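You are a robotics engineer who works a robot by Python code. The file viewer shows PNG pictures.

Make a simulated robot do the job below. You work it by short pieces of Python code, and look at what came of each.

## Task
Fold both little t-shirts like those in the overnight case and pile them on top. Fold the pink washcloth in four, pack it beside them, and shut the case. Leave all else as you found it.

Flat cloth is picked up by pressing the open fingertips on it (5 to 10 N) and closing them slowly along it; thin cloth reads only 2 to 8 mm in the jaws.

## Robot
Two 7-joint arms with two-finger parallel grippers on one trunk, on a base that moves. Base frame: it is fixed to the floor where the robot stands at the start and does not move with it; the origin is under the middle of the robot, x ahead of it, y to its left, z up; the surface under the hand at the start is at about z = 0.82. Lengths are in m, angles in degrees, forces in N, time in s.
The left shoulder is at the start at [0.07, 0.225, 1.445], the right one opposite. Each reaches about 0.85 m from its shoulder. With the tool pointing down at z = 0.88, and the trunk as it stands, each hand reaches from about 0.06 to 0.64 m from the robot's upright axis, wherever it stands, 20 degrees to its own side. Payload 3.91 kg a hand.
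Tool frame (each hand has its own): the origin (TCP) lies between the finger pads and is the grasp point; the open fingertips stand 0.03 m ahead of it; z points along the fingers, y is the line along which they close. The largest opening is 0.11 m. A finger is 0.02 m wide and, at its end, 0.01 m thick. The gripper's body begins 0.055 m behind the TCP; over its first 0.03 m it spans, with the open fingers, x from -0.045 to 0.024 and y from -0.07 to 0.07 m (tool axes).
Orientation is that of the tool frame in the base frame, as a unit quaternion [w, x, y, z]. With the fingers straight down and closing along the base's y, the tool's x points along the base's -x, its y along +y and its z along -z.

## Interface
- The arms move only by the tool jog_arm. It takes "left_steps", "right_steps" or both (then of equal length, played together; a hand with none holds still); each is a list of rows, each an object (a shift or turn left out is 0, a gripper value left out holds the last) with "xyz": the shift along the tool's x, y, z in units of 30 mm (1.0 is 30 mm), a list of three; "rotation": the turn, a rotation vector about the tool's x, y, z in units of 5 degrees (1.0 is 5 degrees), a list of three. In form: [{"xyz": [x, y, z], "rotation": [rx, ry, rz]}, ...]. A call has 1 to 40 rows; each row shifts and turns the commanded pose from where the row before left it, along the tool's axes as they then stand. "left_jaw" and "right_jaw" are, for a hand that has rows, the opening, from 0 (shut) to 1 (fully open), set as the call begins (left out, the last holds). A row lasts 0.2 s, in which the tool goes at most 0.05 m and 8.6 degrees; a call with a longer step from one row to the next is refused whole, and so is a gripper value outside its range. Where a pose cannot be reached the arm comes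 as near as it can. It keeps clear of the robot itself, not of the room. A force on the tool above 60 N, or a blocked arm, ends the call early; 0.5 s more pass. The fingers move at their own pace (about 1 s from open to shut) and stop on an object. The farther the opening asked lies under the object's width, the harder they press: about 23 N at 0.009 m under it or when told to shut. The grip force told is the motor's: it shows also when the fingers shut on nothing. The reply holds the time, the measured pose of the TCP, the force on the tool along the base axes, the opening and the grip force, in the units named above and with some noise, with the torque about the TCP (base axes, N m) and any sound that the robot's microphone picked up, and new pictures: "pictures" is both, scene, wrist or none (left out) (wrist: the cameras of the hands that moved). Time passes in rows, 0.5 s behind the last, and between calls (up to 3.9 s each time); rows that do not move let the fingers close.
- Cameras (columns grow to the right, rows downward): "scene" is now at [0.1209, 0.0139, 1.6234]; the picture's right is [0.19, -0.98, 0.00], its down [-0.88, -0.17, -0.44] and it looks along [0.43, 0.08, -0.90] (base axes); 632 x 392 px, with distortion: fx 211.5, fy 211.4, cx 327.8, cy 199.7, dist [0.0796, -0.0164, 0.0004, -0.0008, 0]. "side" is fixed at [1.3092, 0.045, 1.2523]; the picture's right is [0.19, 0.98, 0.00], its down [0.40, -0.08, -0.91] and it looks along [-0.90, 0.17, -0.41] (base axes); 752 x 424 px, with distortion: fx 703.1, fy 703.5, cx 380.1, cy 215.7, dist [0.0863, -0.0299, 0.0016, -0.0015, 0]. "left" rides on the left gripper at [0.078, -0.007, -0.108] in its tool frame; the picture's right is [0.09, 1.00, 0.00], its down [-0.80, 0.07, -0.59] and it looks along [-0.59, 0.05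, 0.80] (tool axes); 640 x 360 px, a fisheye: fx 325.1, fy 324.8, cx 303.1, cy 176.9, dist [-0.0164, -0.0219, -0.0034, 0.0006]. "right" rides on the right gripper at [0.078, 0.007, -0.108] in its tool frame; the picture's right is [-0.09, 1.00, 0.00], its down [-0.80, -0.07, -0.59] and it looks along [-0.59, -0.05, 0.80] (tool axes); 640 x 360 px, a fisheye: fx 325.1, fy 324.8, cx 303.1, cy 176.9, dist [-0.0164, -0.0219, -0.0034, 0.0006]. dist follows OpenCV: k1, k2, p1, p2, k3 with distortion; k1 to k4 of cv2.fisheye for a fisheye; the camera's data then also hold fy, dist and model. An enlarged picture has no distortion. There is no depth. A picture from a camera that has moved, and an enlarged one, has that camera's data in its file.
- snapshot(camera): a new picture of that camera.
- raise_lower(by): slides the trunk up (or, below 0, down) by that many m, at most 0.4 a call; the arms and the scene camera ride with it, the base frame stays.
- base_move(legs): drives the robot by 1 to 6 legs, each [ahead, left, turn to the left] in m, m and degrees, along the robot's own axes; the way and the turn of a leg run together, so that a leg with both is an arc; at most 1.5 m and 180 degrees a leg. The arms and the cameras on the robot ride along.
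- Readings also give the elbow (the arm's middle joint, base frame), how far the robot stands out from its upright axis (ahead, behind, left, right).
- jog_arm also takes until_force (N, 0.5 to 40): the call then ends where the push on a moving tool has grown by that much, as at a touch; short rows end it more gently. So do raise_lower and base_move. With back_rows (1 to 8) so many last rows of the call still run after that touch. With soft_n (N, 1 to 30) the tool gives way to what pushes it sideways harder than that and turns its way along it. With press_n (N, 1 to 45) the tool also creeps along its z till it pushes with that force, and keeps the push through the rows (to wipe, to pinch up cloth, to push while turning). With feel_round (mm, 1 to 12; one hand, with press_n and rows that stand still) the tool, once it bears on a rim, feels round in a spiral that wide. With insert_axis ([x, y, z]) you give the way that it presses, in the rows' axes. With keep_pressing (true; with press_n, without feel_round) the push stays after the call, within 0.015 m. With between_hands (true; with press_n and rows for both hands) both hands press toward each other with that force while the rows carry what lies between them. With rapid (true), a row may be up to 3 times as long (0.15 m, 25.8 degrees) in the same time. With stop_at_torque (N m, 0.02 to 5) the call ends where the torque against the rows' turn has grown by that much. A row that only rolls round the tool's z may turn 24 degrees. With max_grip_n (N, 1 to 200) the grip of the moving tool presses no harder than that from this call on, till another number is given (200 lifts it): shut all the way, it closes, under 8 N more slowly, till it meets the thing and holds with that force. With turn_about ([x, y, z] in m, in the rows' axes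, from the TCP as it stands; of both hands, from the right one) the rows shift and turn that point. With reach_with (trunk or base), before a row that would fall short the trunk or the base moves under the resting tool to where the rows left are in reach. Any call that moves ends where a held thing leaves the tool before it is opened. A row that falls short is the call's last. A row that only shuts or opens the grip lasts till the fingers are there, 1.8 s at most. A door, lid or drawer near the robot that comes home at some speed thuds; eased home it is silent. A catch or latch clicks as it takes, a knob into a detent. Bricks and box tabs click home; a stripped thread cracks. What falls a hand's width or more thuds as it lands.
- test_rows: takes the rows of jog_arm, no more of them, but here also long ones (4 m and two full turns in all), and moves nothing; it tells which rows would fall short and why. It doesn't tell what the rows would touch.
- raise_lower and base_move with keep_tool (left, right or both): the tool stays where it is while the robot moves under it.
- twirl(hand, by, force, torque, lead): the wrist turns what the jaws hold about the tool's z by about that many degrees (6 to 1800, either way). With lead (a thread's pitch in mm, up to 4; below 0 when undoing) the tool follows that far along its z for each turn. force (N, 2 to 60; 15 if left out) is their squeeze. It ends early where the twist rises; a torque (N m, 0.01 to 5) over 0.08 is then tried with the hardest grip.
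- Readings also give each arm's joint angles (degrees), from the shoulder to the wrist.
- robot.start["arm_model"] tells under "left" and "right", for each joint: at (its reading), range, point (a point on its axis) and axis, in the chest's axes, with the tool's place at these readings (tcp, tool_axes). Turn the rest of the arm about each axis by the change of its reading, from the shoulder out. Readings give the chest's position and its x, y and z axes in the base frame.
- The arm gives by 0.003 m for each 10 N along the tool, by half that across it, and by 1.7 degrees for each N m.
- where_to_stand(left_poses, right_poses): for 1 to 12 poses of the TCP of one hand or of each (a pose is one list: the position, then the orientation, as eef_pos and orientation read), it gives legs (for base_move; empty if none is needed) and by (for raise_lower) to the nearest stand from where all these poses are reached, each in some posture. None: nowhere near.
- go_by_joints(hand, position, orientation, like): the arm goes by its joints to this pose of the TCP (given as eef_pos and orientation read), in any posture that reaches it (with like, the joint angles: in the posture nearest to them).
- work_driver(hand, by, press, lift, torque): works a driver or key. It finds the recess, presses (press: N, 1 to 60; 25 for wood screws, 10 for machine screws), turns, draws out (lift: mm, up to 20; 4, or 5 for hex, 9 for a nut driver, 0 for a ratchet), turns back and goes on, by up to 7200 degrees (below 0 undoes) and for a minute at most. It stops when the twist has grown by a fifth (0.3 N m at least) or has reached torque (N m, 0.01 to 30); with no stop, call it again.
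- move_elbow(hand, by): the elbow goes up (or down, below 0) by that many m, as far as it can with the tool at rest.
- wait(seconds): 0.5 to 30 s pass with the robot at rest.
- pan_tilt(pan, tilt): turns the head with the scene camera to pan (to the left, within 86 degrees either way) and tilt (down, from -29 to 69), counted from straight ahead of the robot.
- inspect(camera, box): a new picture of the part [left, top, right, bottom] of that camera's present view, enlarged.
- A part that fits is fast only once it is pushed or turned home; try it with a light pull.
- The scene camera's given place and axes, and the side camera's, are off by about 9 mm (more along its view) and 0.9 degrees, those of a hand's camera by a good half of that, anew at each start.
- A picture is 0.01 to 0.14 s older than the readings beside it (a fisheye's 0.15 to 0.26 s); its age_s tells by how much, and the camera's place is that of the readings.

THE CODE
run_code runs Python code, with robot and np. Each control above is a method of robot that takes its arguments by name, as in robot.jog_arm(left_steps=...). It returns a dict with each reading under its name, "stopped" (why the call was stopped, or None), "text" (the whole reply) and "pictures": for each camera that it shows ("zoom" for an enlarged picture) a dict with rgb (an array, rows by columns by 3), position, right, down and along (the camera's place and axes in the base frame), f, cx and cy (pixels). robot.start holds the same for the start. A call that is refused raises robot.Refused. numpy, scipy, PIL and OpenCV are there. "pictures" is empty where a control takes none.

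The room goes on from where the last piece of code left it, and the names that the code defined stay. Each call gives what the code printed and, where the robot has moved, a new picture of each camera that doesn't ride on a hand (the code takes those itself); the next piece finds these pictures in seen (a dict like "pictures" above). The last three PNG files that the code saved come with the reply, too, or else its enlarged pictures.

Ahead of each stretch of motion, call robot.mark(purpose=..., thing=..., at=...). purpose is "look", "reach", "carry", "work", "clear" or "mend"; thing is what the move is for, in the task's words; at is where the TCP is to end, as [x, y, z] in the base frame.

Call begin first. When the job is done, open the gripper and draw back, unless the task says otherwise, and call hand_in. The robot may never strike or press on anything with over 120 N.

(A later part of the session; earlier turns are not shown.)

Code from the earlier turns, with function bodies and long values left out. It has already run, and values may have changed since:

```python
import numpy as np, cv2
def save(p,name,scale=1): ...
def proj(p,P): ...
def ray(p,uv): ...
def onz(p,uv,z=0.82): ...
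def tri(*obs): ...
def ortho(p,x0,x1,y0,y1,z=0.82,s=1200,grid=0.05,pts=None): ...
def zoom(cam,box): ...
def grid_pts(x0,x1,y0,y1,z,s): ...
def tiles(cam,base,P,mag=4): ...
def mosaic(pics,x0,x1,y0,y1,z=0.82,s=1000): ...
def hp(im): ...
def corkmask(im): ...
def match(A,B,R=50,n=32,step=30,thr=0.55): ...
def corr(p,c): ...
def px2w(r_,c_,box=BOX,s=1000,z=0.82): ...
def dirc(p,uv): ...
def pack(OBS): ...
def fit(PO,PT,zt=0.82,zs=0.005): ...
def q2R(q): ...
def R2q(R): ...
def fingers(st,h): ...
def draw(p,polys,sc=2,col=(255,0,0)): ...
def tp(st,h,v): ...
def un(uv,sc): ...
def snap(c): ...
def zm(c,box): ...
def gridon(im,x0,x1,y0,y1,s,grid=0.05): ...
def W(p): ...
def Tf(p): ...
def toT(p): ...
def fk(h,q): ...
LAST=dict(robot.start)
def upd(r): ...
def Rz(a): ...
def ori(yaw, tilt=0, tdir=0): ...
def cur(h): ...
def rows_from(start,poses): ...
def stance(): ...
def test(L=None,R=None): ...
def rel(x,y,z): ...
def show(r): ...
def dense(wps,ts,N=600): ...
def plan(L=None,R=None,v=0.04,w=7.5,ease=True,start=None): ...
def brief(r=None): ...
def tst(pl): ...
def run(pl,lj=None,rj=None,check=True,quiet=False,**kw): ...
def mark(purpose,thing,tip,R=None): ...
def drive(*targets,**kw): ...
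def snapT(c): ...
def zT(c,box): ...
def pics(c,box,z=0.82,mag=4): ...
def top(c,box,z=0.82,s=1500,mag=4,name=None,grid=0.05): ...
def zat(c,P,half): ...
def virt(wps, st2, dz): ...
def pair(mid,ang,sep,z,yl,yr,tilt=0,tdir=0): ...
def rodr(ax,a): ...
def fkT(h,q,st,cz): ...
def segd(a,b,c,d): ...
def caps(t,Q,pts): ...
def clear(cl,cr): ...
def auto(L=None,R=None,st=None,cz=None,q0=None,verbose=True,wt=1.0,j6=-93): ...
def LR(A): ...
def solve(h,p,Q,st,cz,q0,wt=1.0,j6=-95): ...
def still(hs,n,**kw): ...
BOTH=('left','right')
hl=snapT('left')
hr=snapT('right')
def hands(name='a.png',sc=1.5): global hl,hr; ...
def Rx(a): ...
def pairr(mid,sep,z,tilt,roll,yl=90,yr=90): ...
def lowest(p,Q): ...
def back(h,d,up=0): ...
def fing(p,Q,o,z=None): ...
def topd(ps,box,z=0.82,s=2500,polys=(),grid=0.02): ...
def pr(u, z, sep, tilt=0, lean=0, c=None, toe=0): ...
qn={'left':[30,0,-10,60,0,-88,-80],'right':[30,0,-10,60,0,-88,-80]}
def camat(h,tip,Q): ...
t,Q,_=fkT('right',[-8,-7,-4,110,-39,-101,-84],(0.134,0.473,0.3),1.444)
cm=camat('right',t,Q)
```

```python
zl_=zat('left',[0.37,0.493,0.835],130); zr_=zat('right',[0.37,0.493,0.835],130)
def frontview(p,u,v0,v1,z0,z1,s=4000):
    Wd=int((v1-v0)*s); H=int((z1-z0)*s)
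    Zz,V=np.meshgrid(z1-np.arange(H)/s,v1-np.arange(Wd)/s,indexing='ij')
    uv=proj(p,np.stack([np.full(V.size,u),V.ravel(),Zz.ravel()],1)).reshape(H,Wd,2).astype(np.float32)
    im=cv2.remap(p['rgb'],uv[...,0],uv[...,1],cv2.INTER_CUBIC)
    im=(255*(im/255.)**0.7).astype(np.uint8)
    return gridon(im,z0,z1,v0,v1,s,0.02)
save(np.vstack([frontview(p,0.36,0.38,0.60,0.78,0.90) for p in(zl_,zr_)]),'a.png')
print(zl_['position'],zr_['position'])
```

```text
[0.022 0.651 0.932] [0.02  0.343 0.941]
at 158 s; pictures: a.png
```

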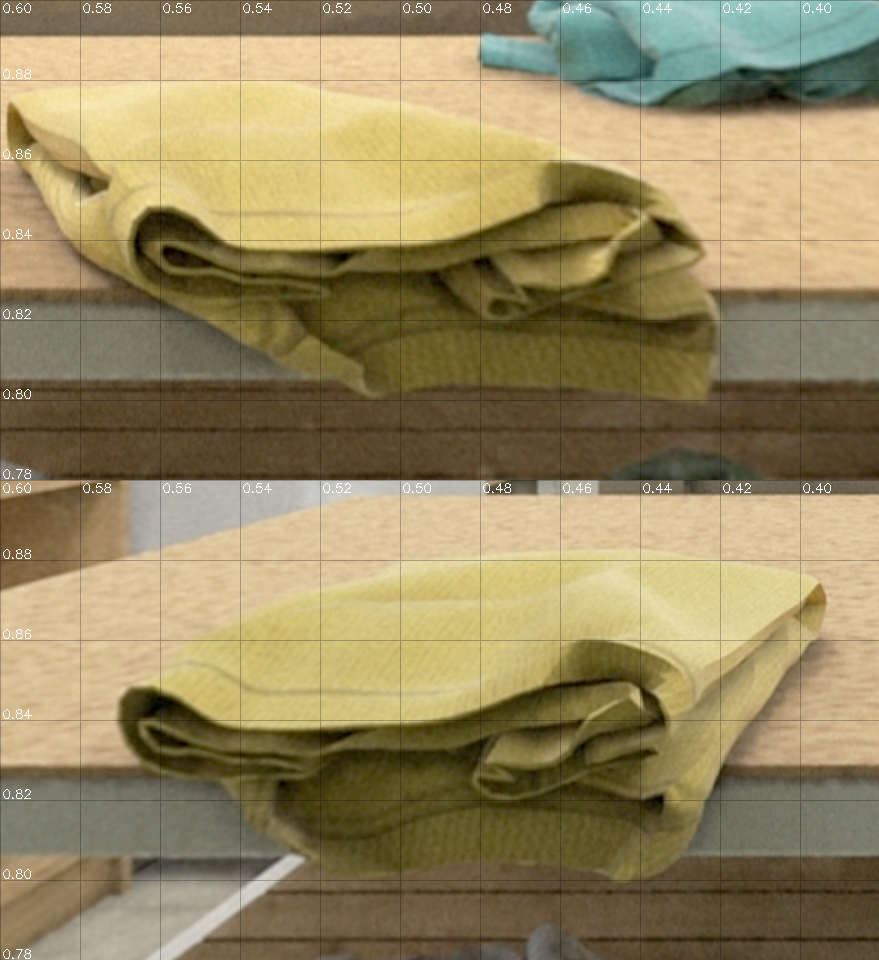

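```python
CC=0.484; dz=-0.14
E=[pr(0.25,0.865,0.15,42,3),pr(0.275,0.84,0.13,62,6),pr(0.29,0.832,0.112,80,9)]
E2=[pr(0.34,0.828,0.102,80,9),pr(0.380,0.829,0.102,80,9),pr(0.381,0.836,0.102,80,9)]
s=stance()
pl=plan(virt(LR(E)[0],s,dz),virt(LR(E)[1],s,dz),v=0.035)
pl2=plan(virt(LR(E+E2)[0],s,dz),virt(LR(E+E2)[1],s,dz),v=0.035)
print(len(pl['left']),tst(pl),'|',tst(pl2))
```

```text
12 every row is in reach | every row is in reach
at 158 s; pictures: scene, side
```

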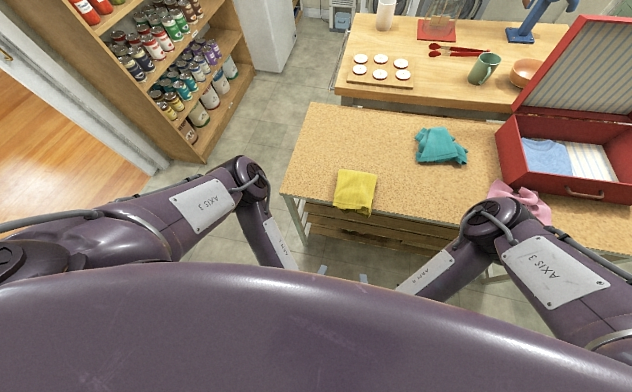

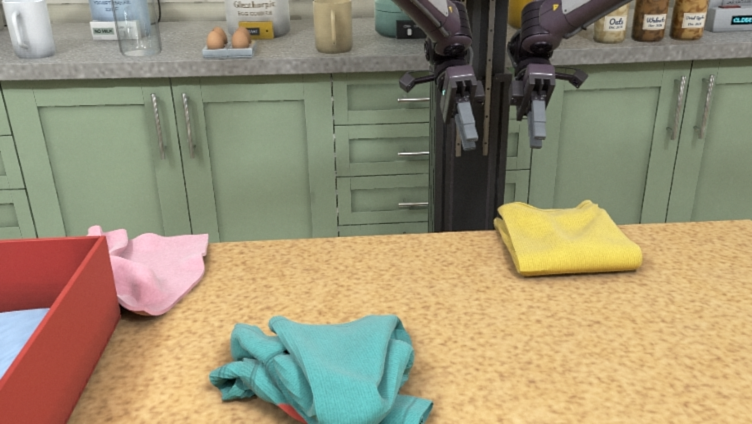

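```python
mark('reach','folded yellow t-shirt, open end',E2[-1][0][0],E2[-1][0][1])
r=run(pl,lj=0.78,rj=0.78)
r=upd(robot.raise_lower(by=dz)); brief(r)
hands()
print(tst(plan(*LR(E2),v=0.015)))
```

```text
> left joints allow a turn about the tool's z of: [50.0, -80.0]
  > right joints allow a turn about the tool's z of: [70.0, -50.0]
left tip [0.291 0.54  0.972] F [-4.  -2.4 -0.8] open 0.0855 grip 0.0 q [  73    3 -147  109  -38 -113   92] elb [0.246 0.722 1.274]
right tip [0.291 0.428 0.972] F [-3.7  5.8  2.6] open 0.0855 grip 0.0 q [  72    6 -146  109  -44 -115   97] elb [0.243 0.248 1.27 ]
stance [-0.103  0.493 -0.3  ] chest z 1.3795 t 160.6
left tip [0.291 0.539 0.833] F [-4.  -2.1  1.6] open 0.0855 grip 0.0 q [  72    4 -146  109  -38 -113   92] elb [0.246 0.723 1.134]
right tip [0.291 0.427 0.832] F [-3.4  6.   2.9] open 0.0855 grip 0.0 q [  72    6 -147  110  -44 -115   97] elb [0.244 0.248 1.132]
stance [-0.103  0.493 -0.3  ] chest z 1.2396 t 162.8
every row is in reach
at 163 s; pictures: scene, side, a.png
```

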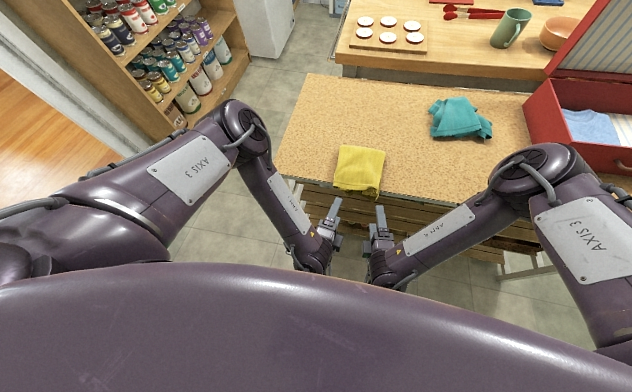

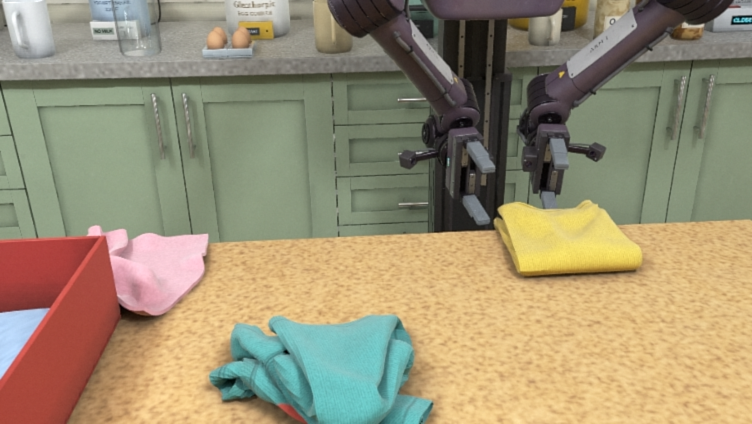

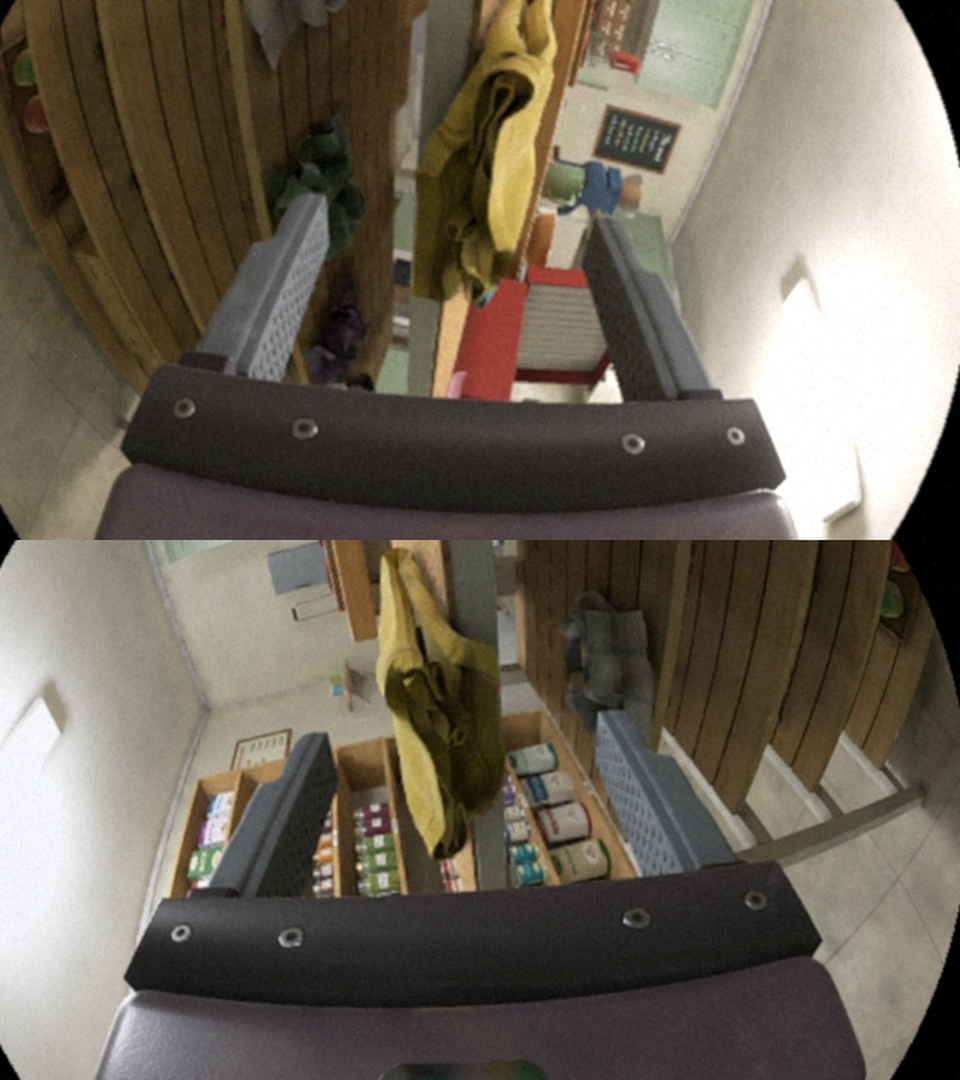

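```python
s=stance(); stC=(0.17,-0.192,0); dzC=0.18
Lf=[pr(0.385,0.87,0.102,68,9),pr(0.37,0.94,0.102,35,9)]
cP=-0.192
Pl=[pr(0.625,1.03,0.102,20,9,c=cP),pr(0.68,1.0,0.102,10,9,c=cP),pr(0.73,0.955,0.102,3,8,c=cP),pr(0.76,0.905,0.102,0,7,c=cP)]
L=LR(E2+Lf)[0]+virt(LR(Pl)[0],stC,dzC); R_=LR(E2+Lf)[1]+virt(LR(Pl)[1],stC,dzC)
print(test(L,R_)['text'])
_=auto(*LR(Pl),st=stC,cz=1.42,q0=qn,j6=-100)
```

```text
every row is in reach
0  l e0.000 dev  0 q[ -4   1 -24 115   0 -90 -68] elbz 1.12 r e0.000 dev  0 q[ -4   1 -24 115   0 -90 -68] elbz 1.12 clr 0.034
1  l e0.000 dev  3 q[  9  -6 -18  96   0 -94 -72] elbz 1.13 r e0.000 dev  3 q[  9  -6 -18  96   0 -94 -72] elbz 1.13 clr 0.026
2  l e0.000 dev  9 q[ 20  -6 -20  76  -1 -88 -68] elbz 1.15 r e0.000 dev  9 q[ 20  -6 -20  76  -1 -88 -68] elbz 1.15 clr 0.008
3  l e0.000 dev 11 q[ 27  -6 -19  59  -8 -77 -61] elbz 1.16 r e0.000 dev 11 q[ 27  -6 -20  59  -8 -77 -61] elbz 1.16 clr 0.008
at 163 s; pictures: scene, side
```

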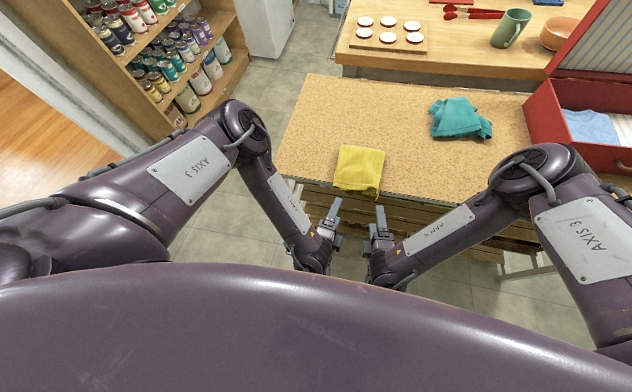

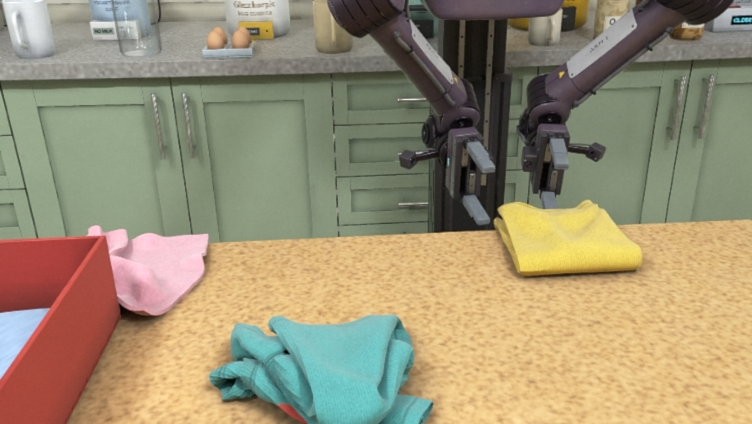

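```python
E2=[pr(0.34,0.829,0.102,80,9),pr(0.379,0.831,0.102,80,9)]
r=run(plan(*LR(E2),v=0.018))
hands()
ps,_=top('scene',(0.28,0.60,0.35,0.65),name='c.png',s=2800,mag=6)
```

```text
> left joints allow a turn about the tool's z of: [70.0, -60.0]
  > right joints allow a turn about the tool's z of: [50.0, -70.0]
left tip [0.379 0.535 0.831] F [-4.1 -2.5  0.5] open 0.0855 grip 0.1 q [  78   -1 -146   98  -54 -100  109] elb [0.255 0.701 1.163]
right tip [0.379 0.434 0.83 ] F [-4.3  5.1  2.1] open 0.0855 grip 0.0 q [  78    0 -146   99  -60 -101  116] elb [0.253 0.275 1.16 ]
stance [-0.103  0.493 -0.3  ] chest z 1.2403 t 164.5
at 164 s; pictures: scene, side, a.png, c.png
```

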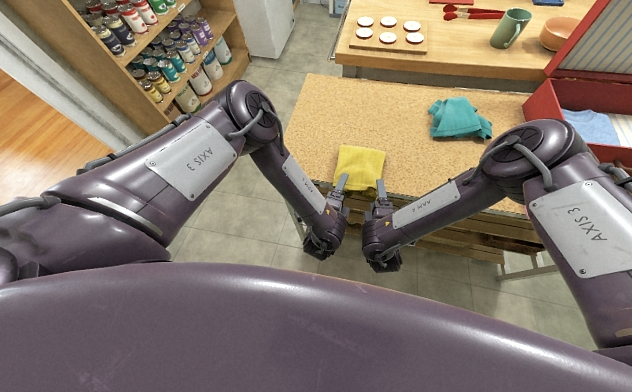

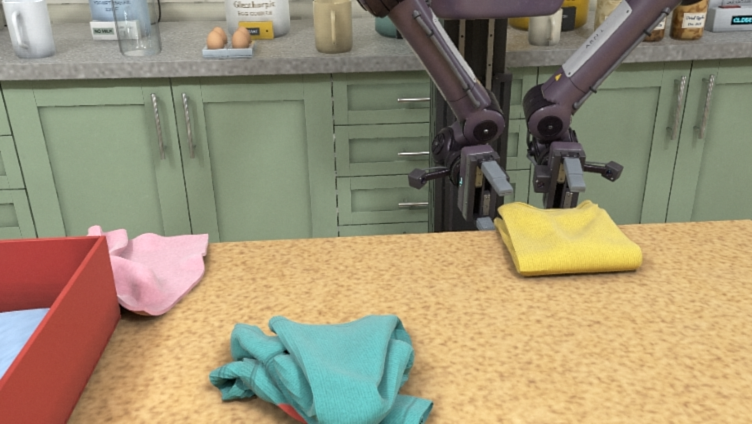

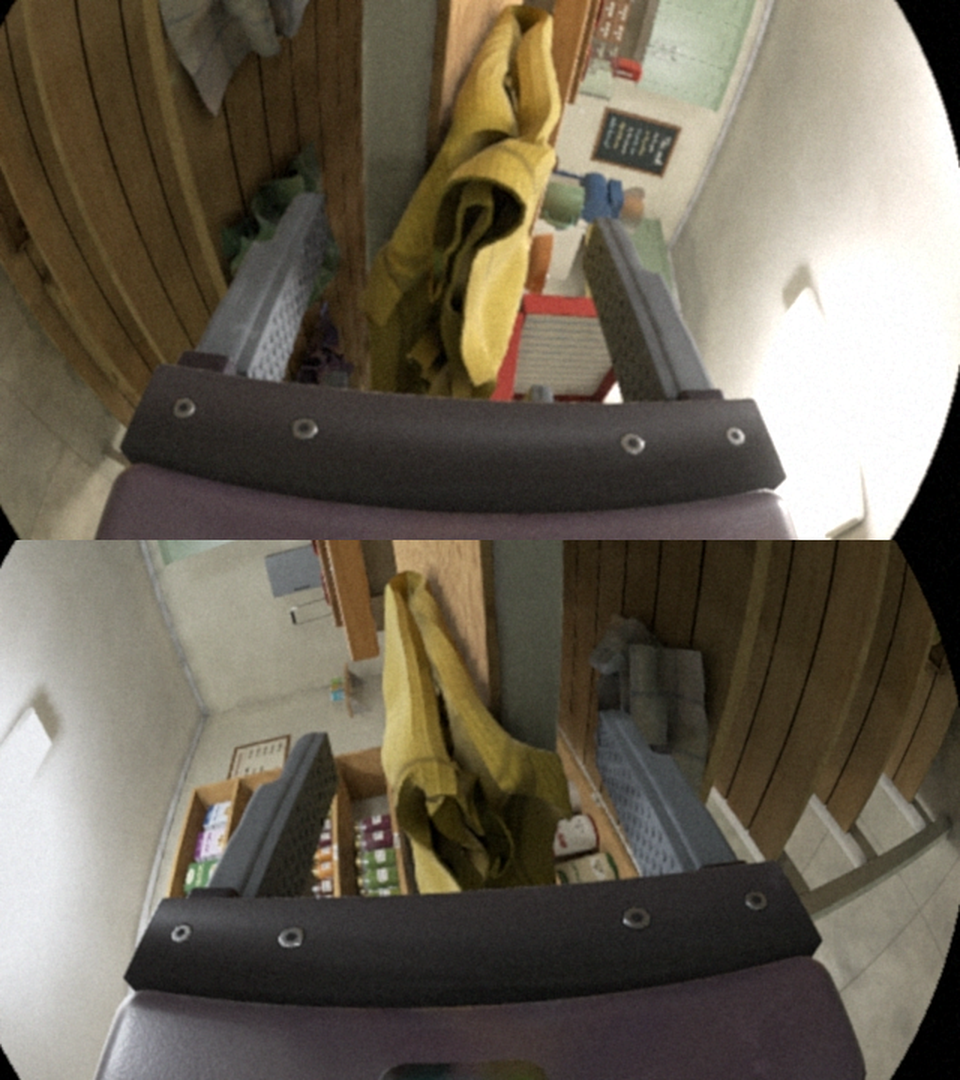

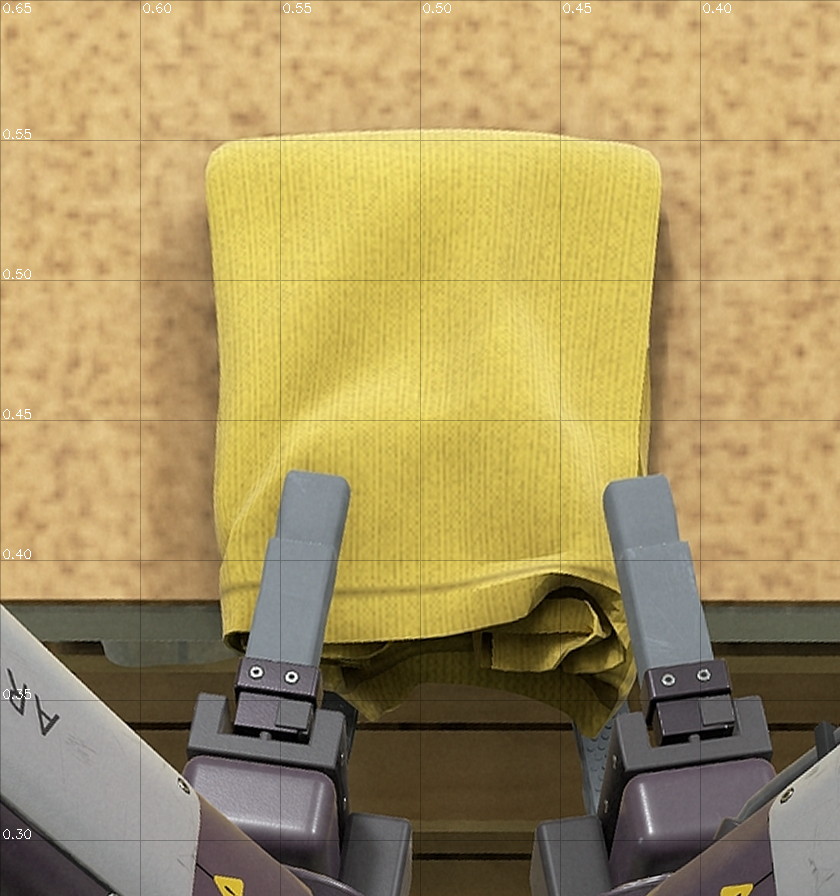

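```python
CC=0.4875
pl=plan(*LR([pr(0.3805,0.837,0.102,80,9)]),v=0.003,ease=False)
for h in pl: pl[h]=pl[h]+[pl[h][-1]]*(9-len(pl[h]))
r=run(pl,lj=0,rj=0,max_grip_n=25)
hands()
```

```text
> left joints allow a turn about the tool's z of: [70.0, -60.0]
  > right joints allow a turn about the tool's z of: [60.0, -70.0]
left tip [0.381 0.539 0.837] F [-3.9 -0.6  0. ] open 0.0065 grip 23.0 q [  80    0 -146  100  -54  -99  109] elb [0.258 0.705 1.171]
right tip [0.381 0.437 0.837] F [-3.2  5.9  1.4] open 0.0087 grip 10.9 q [  79    0 -146  100  -60 -100  115] elb [0.255 0.275 1.166]
stance [-0.103  0.493 -0.3  ] chest z 1.2403 t 166.4
at 166 s; pictures: scene, side, a.png
```

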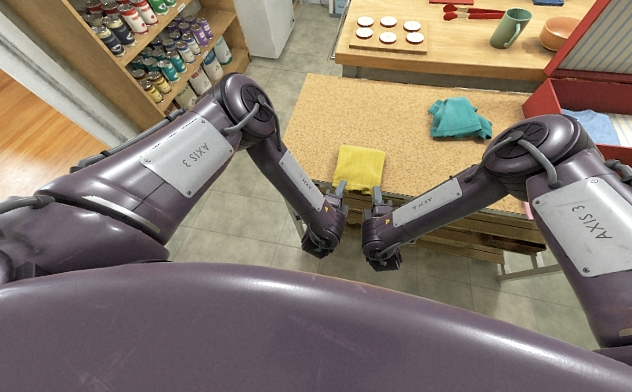

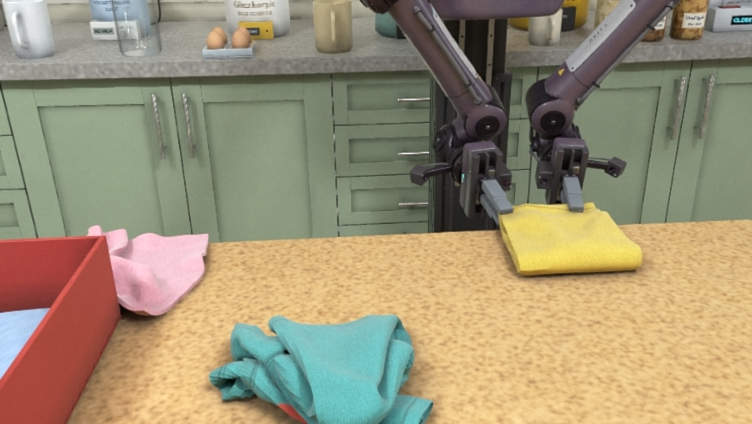

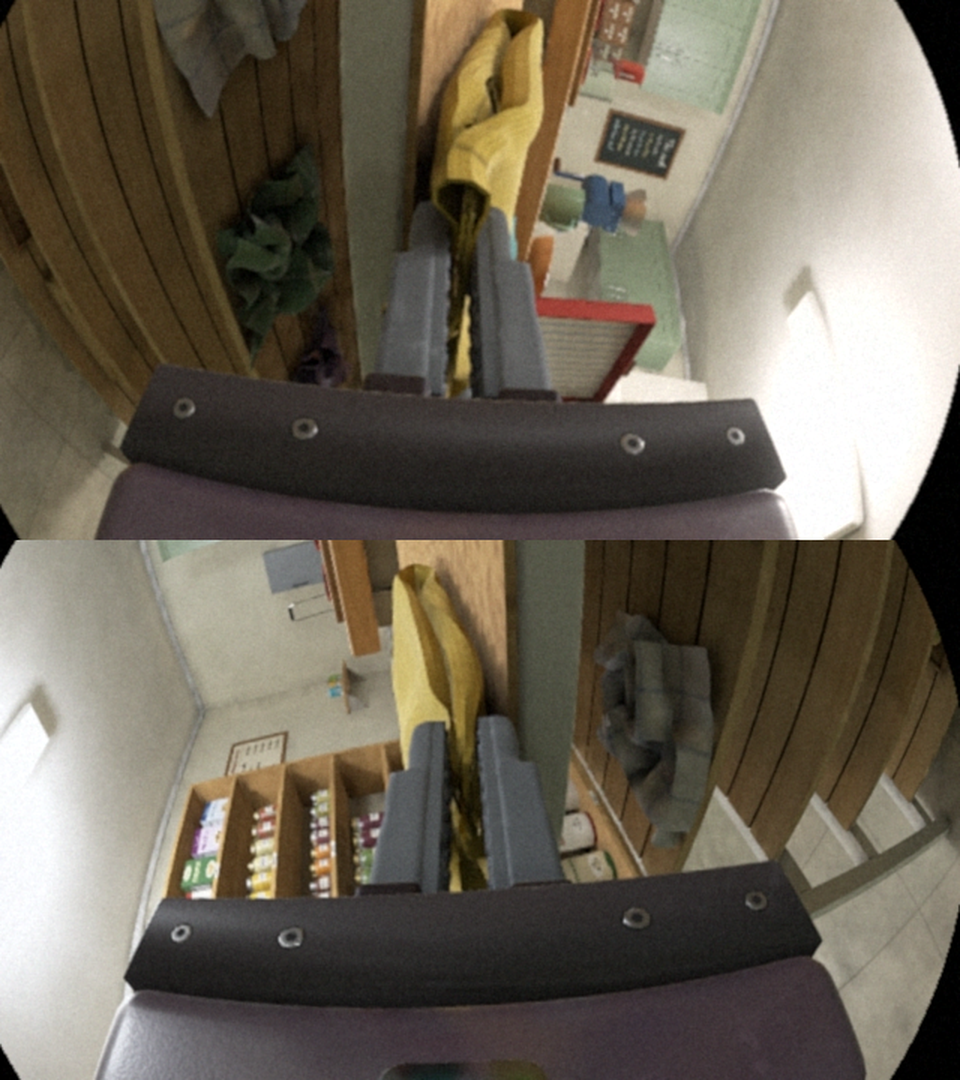

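```python
Lf=[pr(0.388,0.875,0.102,66,9),pr(0.385,0.945,0.102,35,9)]
mark('carry','folded yellow t-shirt, to the pile in the case',[0.76,-0.138,0.905],ori(-90))
r=run(plan(*LR(Lf),v=0.025),lj=0,rj=0,max_grip_n=200)
r=upd(robot.raise_lower(by=0.17)); brief(r)
z_=zat('scene',[0.385,0.49,1.04],70); save(z_,'b.png',1.5)
save(zT('side',[420,0,700,158]),'c.png',1.3)
hands()
```

```text
> left joints allow a turn about the tool's z of: [270.0, -90.0]
  > right joints allow a turn about the tool's z of: [90.0, -270.0]
left tip [0.384 0.538 0.946] F [-1.7 -0.9  0.7] open 0.0065 grip 23.3 q [ 121   19 -132  124  -44  -27   93] elb [0.218 0.801 1.379]
right tip [0.385 0.436 0.946] F [-1.1  1.8 -0.1] open 0.0087 grip 10.2 q [ 123   20 -135  124  -41  -26   92] elb [0.211 0.179 1.387]
stance [-0.103  0.493 -0.3  ] chest z 1.2402 t 168.5
left tip [0.385 0.538 1.114] F [-1.6 -0.9  0.7] open 0.0065 grip 23.2 q [ 121   19 -132  124  -43  -27   93] elb [0.219 0.8   1.549]
right tip [0.385 0.437 1.114] F [-2.   3.9  1.6] open 0.0087 grip 10.2 q [ 123   19 -135  124  -41  -26   92] elb [0.211 0.18  1.556]
stance [-0.103  0.493 -0.3  ] chest z 1.4103 t 171.4
at 173 s; pictures: scene, side, b.png, c.png, a.png
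```

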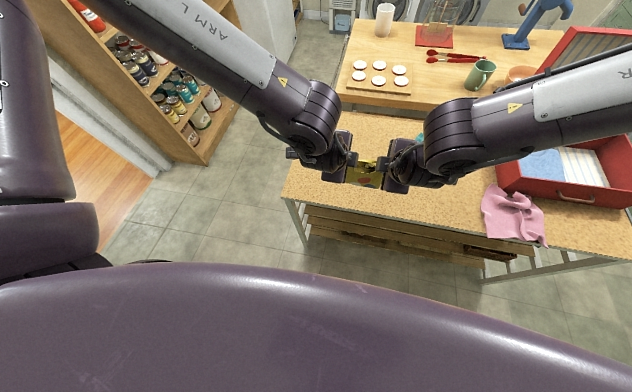

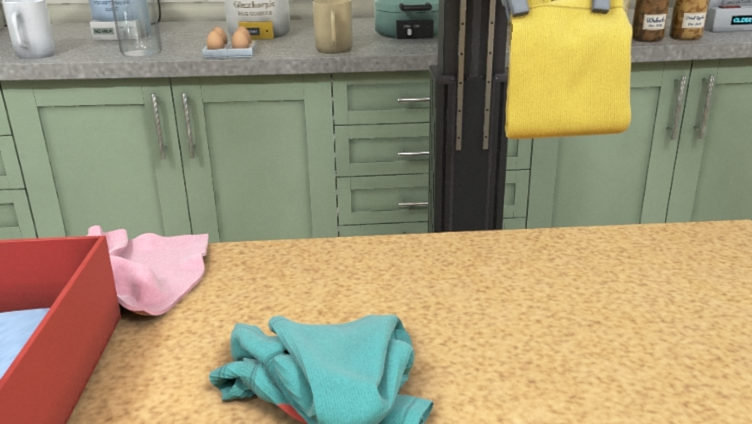

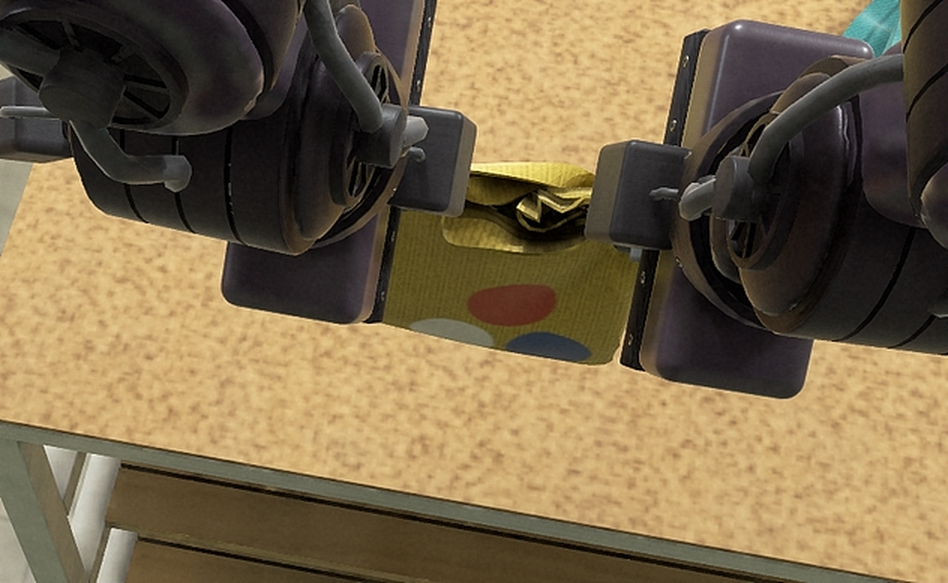

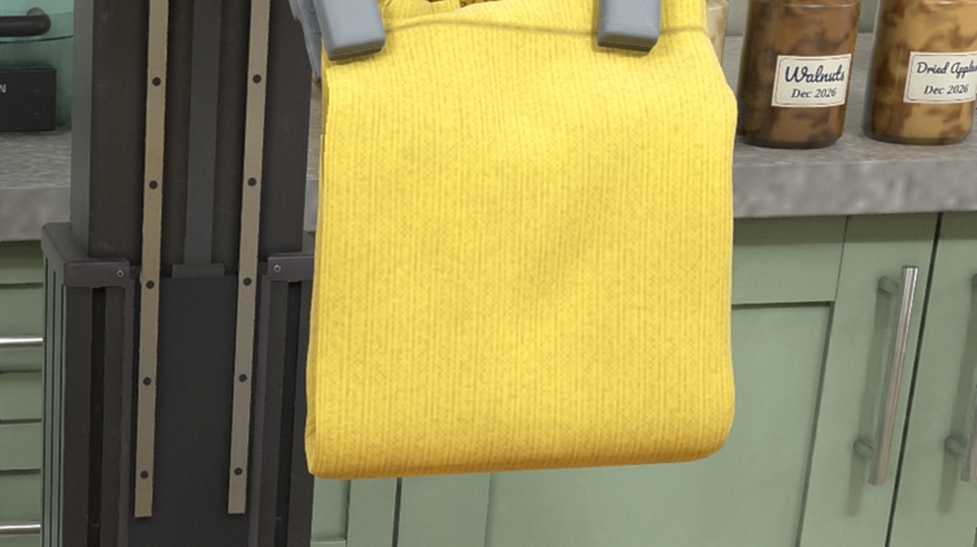

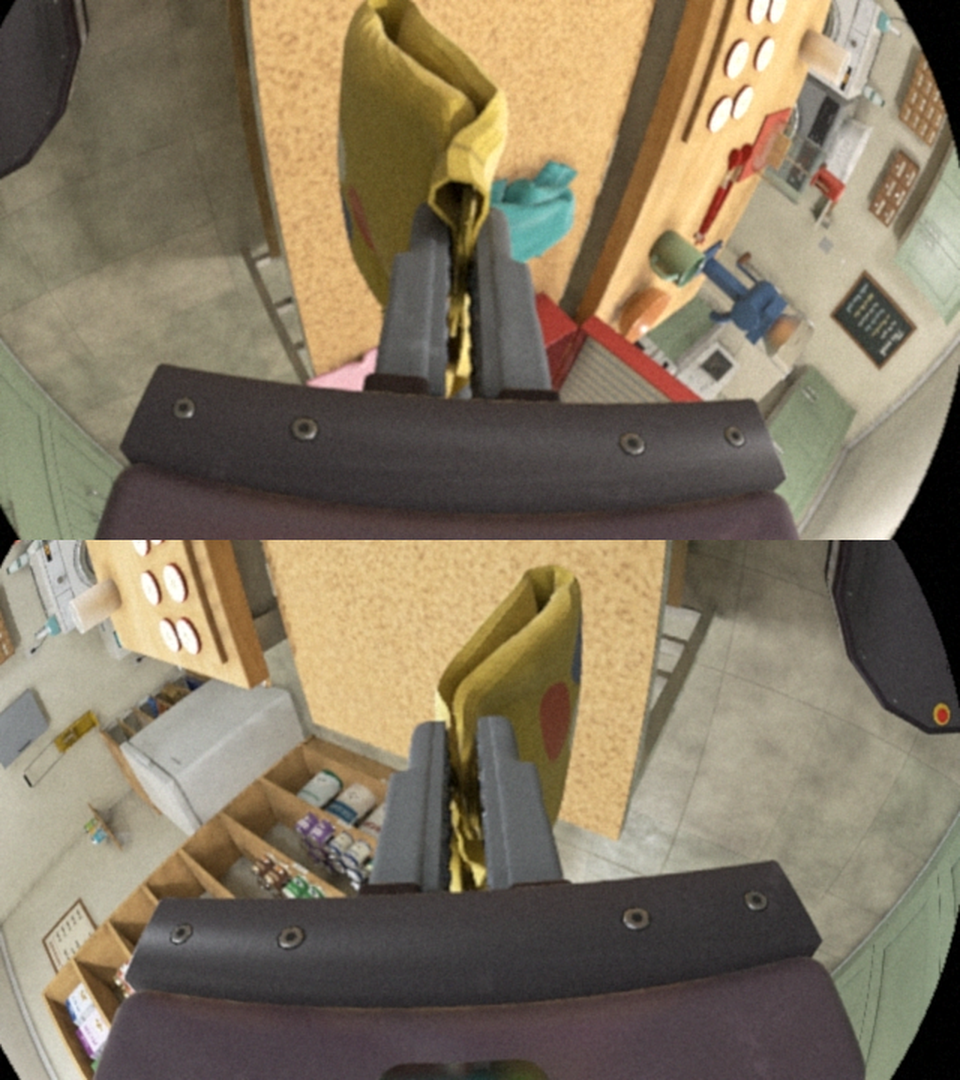

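```python
sd=snapT('side')
print('bottom right',tri((sd,(508,135)),(hr,un((548,570-540),1.5))),'bottom left',tri((sd,(628,129)),(hl,un((378,2),1.5))))
r=drive((0.16,-0.188,0))
hands()
```

```text
bottom right (array([0.421, 0.423, 0.974]), [0.0007, 0.0007]) bottom left (array([0.424, 0.576, 0.976]), [0.0031, 0.0031])
left tip [ 0.647 -0.133  1.115] F [-2.  -0.8  0.8] open 0.0065 grip 23.1 q [ 121   19 -132  124  -43  -27   93] elb [0.479 0.129 1.549]
right tip [ 0.648 -0.234  1.116] F [-1.5  1.9 -0.1] open 0.0087 grip 10.1 q [ 123   19 -135  124  -41  -26   92] elb [ 0.477 -0.493  1.556]
stance [ 0.158 -0.182  0.2  ] chest z 1.4103 t 177.0
at 178 s; pictures: scene, side, a.png
```

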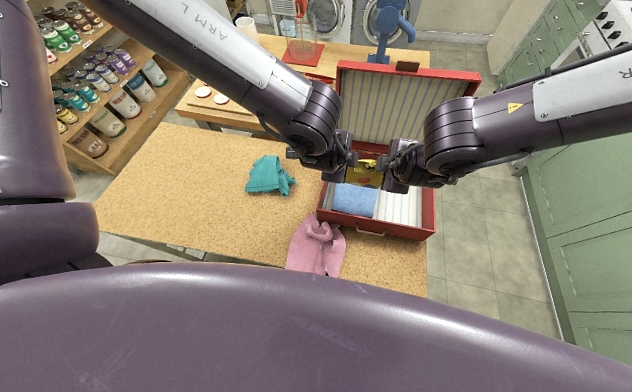

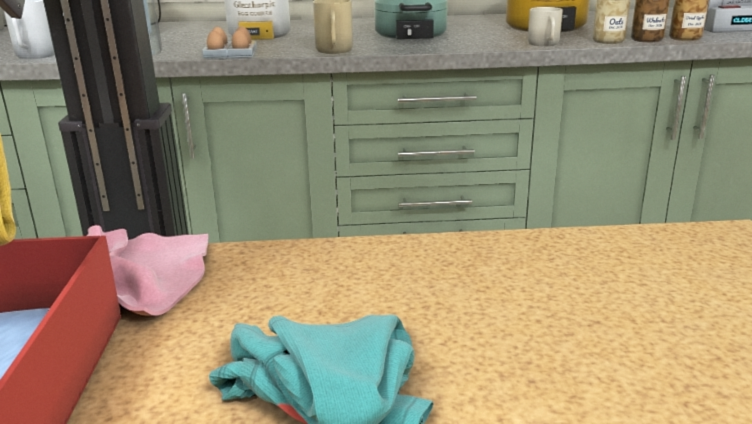

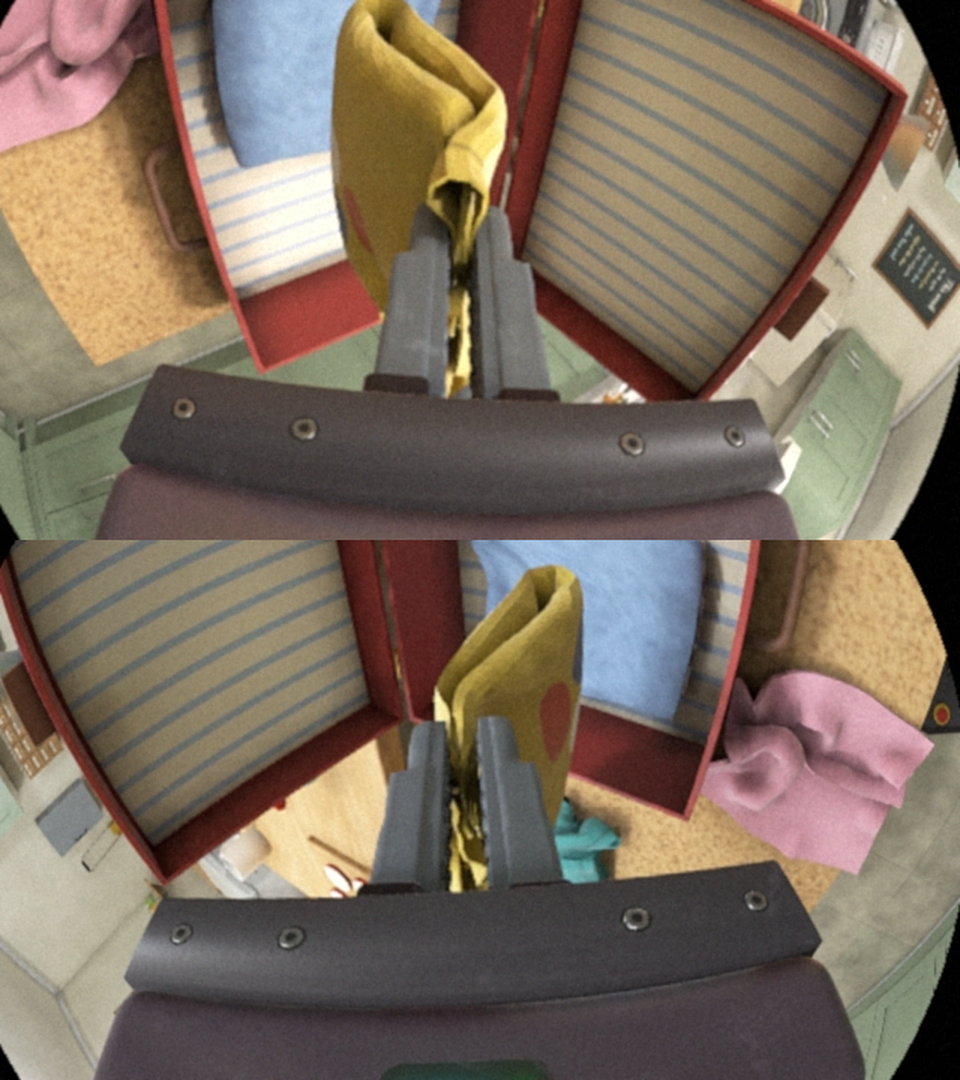

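```python
print(cur('left')[0],cur('right')[0],stance())
s1=snapT('side'); save(s1,'a.png',1.5)
s2=snapT('scene'); save(s2,'b.png',2)
```

```text
[ 0.647 -0.133  1.115] [ 0.648 -0.234  1.116] [ 0.158 -0.182  0.2  ]
at 178 s; pictures: a.png, b.png
```

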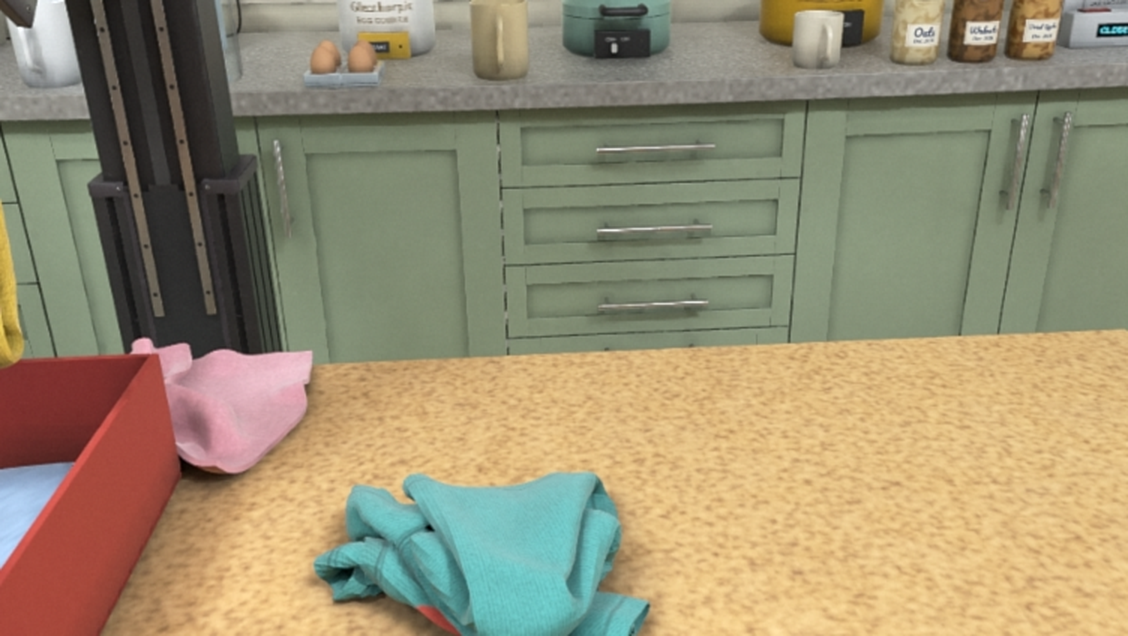

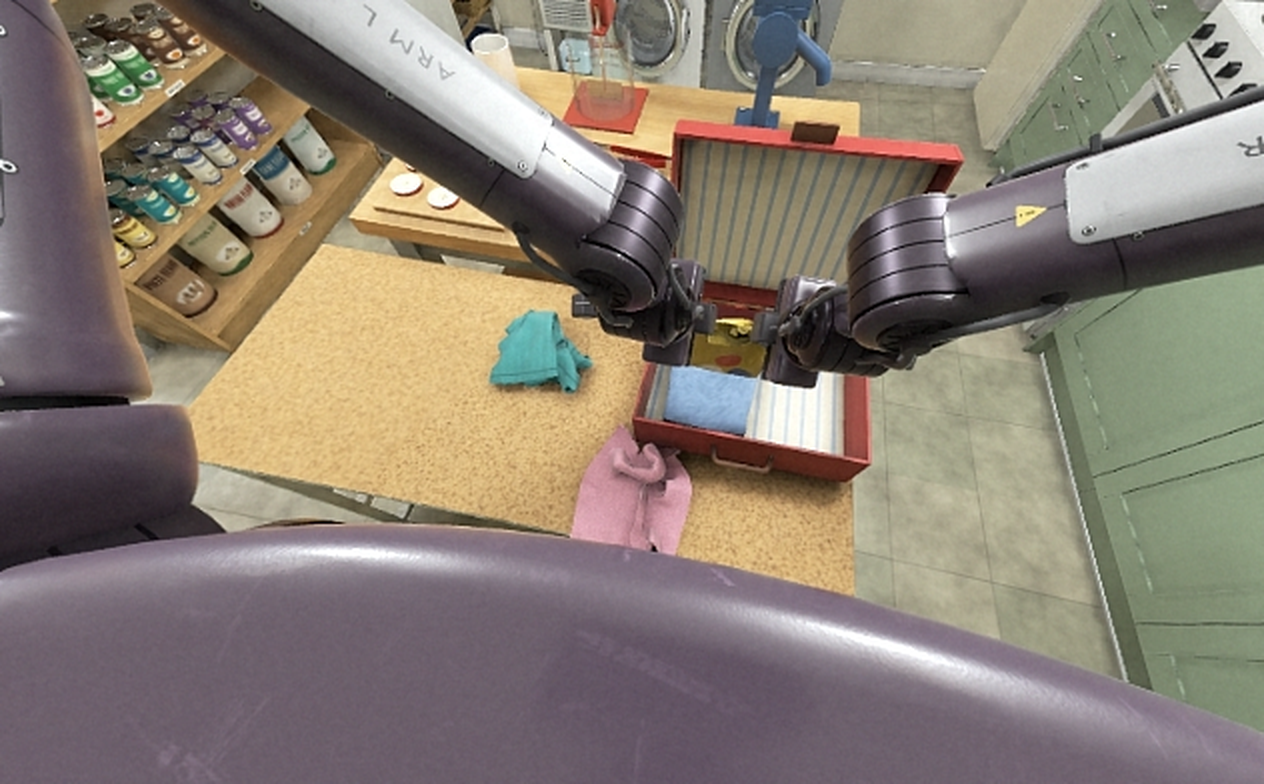

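```python
c=-0.192
A=[pr(0.615,1.075,0.102,26,9,c=c),pr(0.603,1.022,0.102,20,9,c=c)]
B=[pr(0.64,1.005,0.102,14,9,c=c),pr(0.69,0.975,0.102,8,9,c=c),pr(0.73,0.935,0.102,2,8,c=c),pr(0.755,0.895,0.102,-3,7,c=c)]
L,R=LR(A+B)
print(tst(plan(L,R,v=0.025)))
_=auto(L,R)
hands()
```

```text
every row is in reach
0  l e0.000 dev  0 q[ 124   10 -141  121  -32  -17   97] elbz 1.56 r e0.000 dev  0 q[ 123   16 -141  123  -34  -19   93] elbz 1.56 clr 0.035
1  l e0.000 dev  0 q[ 114   11 -141  115  -32  -16   92] elbz 1.52 r e0.000 dev  0 q[ 113   17 -141  117  -33  -17   88] elbz 1.51 clr 0.035
2  l e0.000 dev  0 q[ 110   11 -141  103  -31   -4   86] elbz 1.50 r e0.000 dev  0 q[ 110   16 -141  105  -31   -5   83] elbz 1.50 clr 0.035
3  l e0.000 dev  0 q[ 102    8 -141   85  -31   10   80] elbz 1.46 r e0.000 dev  0 q[ 102   12 -141   87  -31    9   78] elbz 1.46 clr 0.035
4  l e0.000 dev  1 q[  91    2 -141   61  -34   24   73] elbz 1.40 r e0.000 dev  1 q[  92    5 -141   64  -34   23   71] elbz 1.41 clr 0.032
5  l e0.000 dev  3 q[  78   -6 -141   35  -38   35   63] elbz 1.34 r e0.000 dev  1 q[  78   -4 -141   35  -40   36   61] elbz 1.34 clr 0.032
at 178 s; pictures: scene, side, a.png
```

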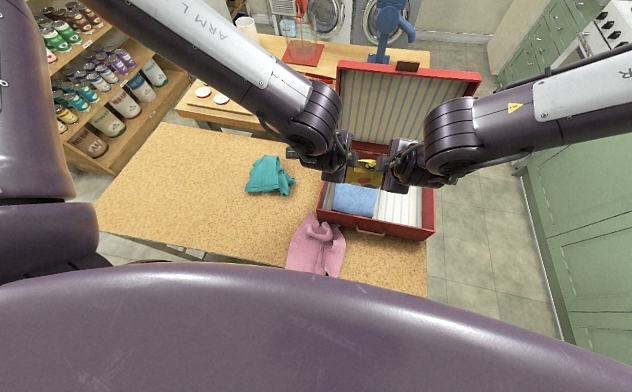

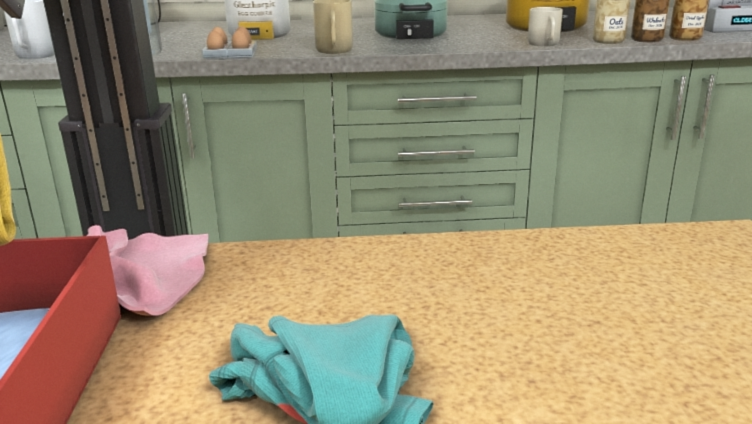

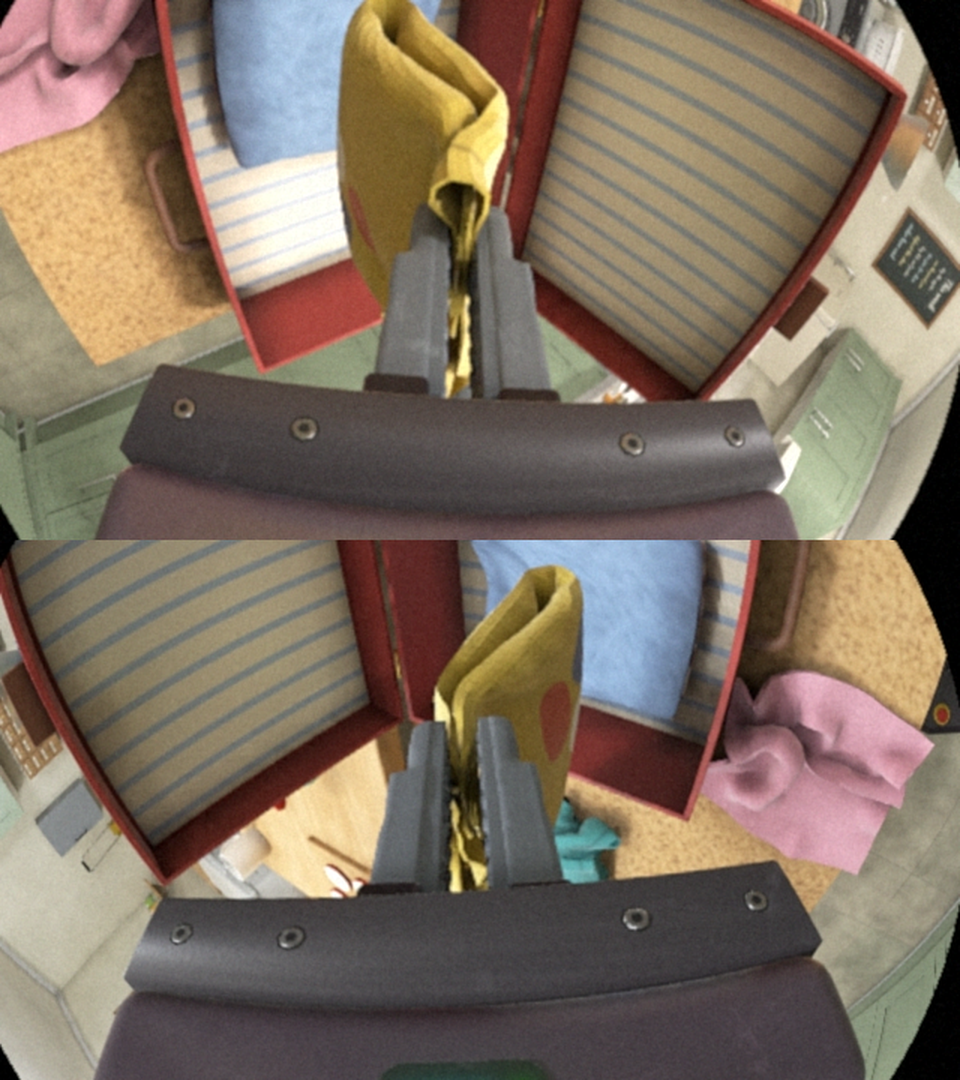

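```python
A=[pr(0.603,1.022,0.102,20,9,c=c)]
B=[pr(0.64,1.005,0.102,14,9,c=c),pr(0.69,0.975,0.102,6,9,c=c),pr(0.73,0.935,0.102,-2,8,c=c),pr(0.755,0.89,0.102,-10,7,c=c),pr(0.785,0.9,0.102,-5,7,c=c)]
L,R=LR(A+B)
_=auto(L,R,cz=1.32)
print(LAST['left_joint angles'],LAST['right_joint angles'])
for h in BOTH: print([j['range'] for j in robot.start['arm_model'][h]['joints']] if 'joints' in robot.start['arm_model'][h] else robot.start['arm_model'][h].keys())
```

```text
0  l e0.000 dev  0 q[ 133   10 -141  123  -30   -4  100] elbz 1.51 r e0.000 dev  0 q[ 132   16 -141  125  -33   -5   96] elbz 1.50 clr 0.035
1  l e0.000 dev  0 q[ 126   12 -141  111  -31    6   93] elbz 1.48 r e0.000 dev  0 q[ 126   16 -141  113  -33    5   89] elbz 1.48 clr 0.035
2  l e0.000 dev  0 q[ 116    9 -141   92  -32   20   85] elbz 1.44 r e0.000 dev  0 q[ 116   13 -141   93  -33   19   82] elbz 1.44 clr 0.035
3  l e0.000 dev  1 q[ 104    3 -141   68  -37   34   76] elbz 1.38 r e0.000 dev  1 q[ 105    6 -141   70  -37   33   74] elbz 1.38 clr 0.032
4  l e0.000 dev  3 q[  88   -6 -141   38  -46   47   62] elbz 1.30 r e0.000 dev  2 q[  89   -4 -141   40  -47   47   61] elbz 1.30 clr 0.032
5  l e0.000 dev  4 q[  89   -6 -141   37  -44   44   62] elbz 1.30 r e0.000 dev  2 q[  88   -5 -141   35  -47   46   58] elbz 1.30 clr 0.033
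[121.4, 19.3, -132.4, 123.6, -43.3, -26.6, 92.6] [123.2, 19.4, -134.9, 124.2, -40.7, -26.2, 92.1]
dict_keys(['at', 'range', 'point', 'axis', 'slides', 'tcp', 'tool_axes'])
dict_keys(['at', 'range', 'point', 'axis', 'slides', 'tcp', 'tool_axes'])
at 178 s; pictures: none, as the robot has not moved
```

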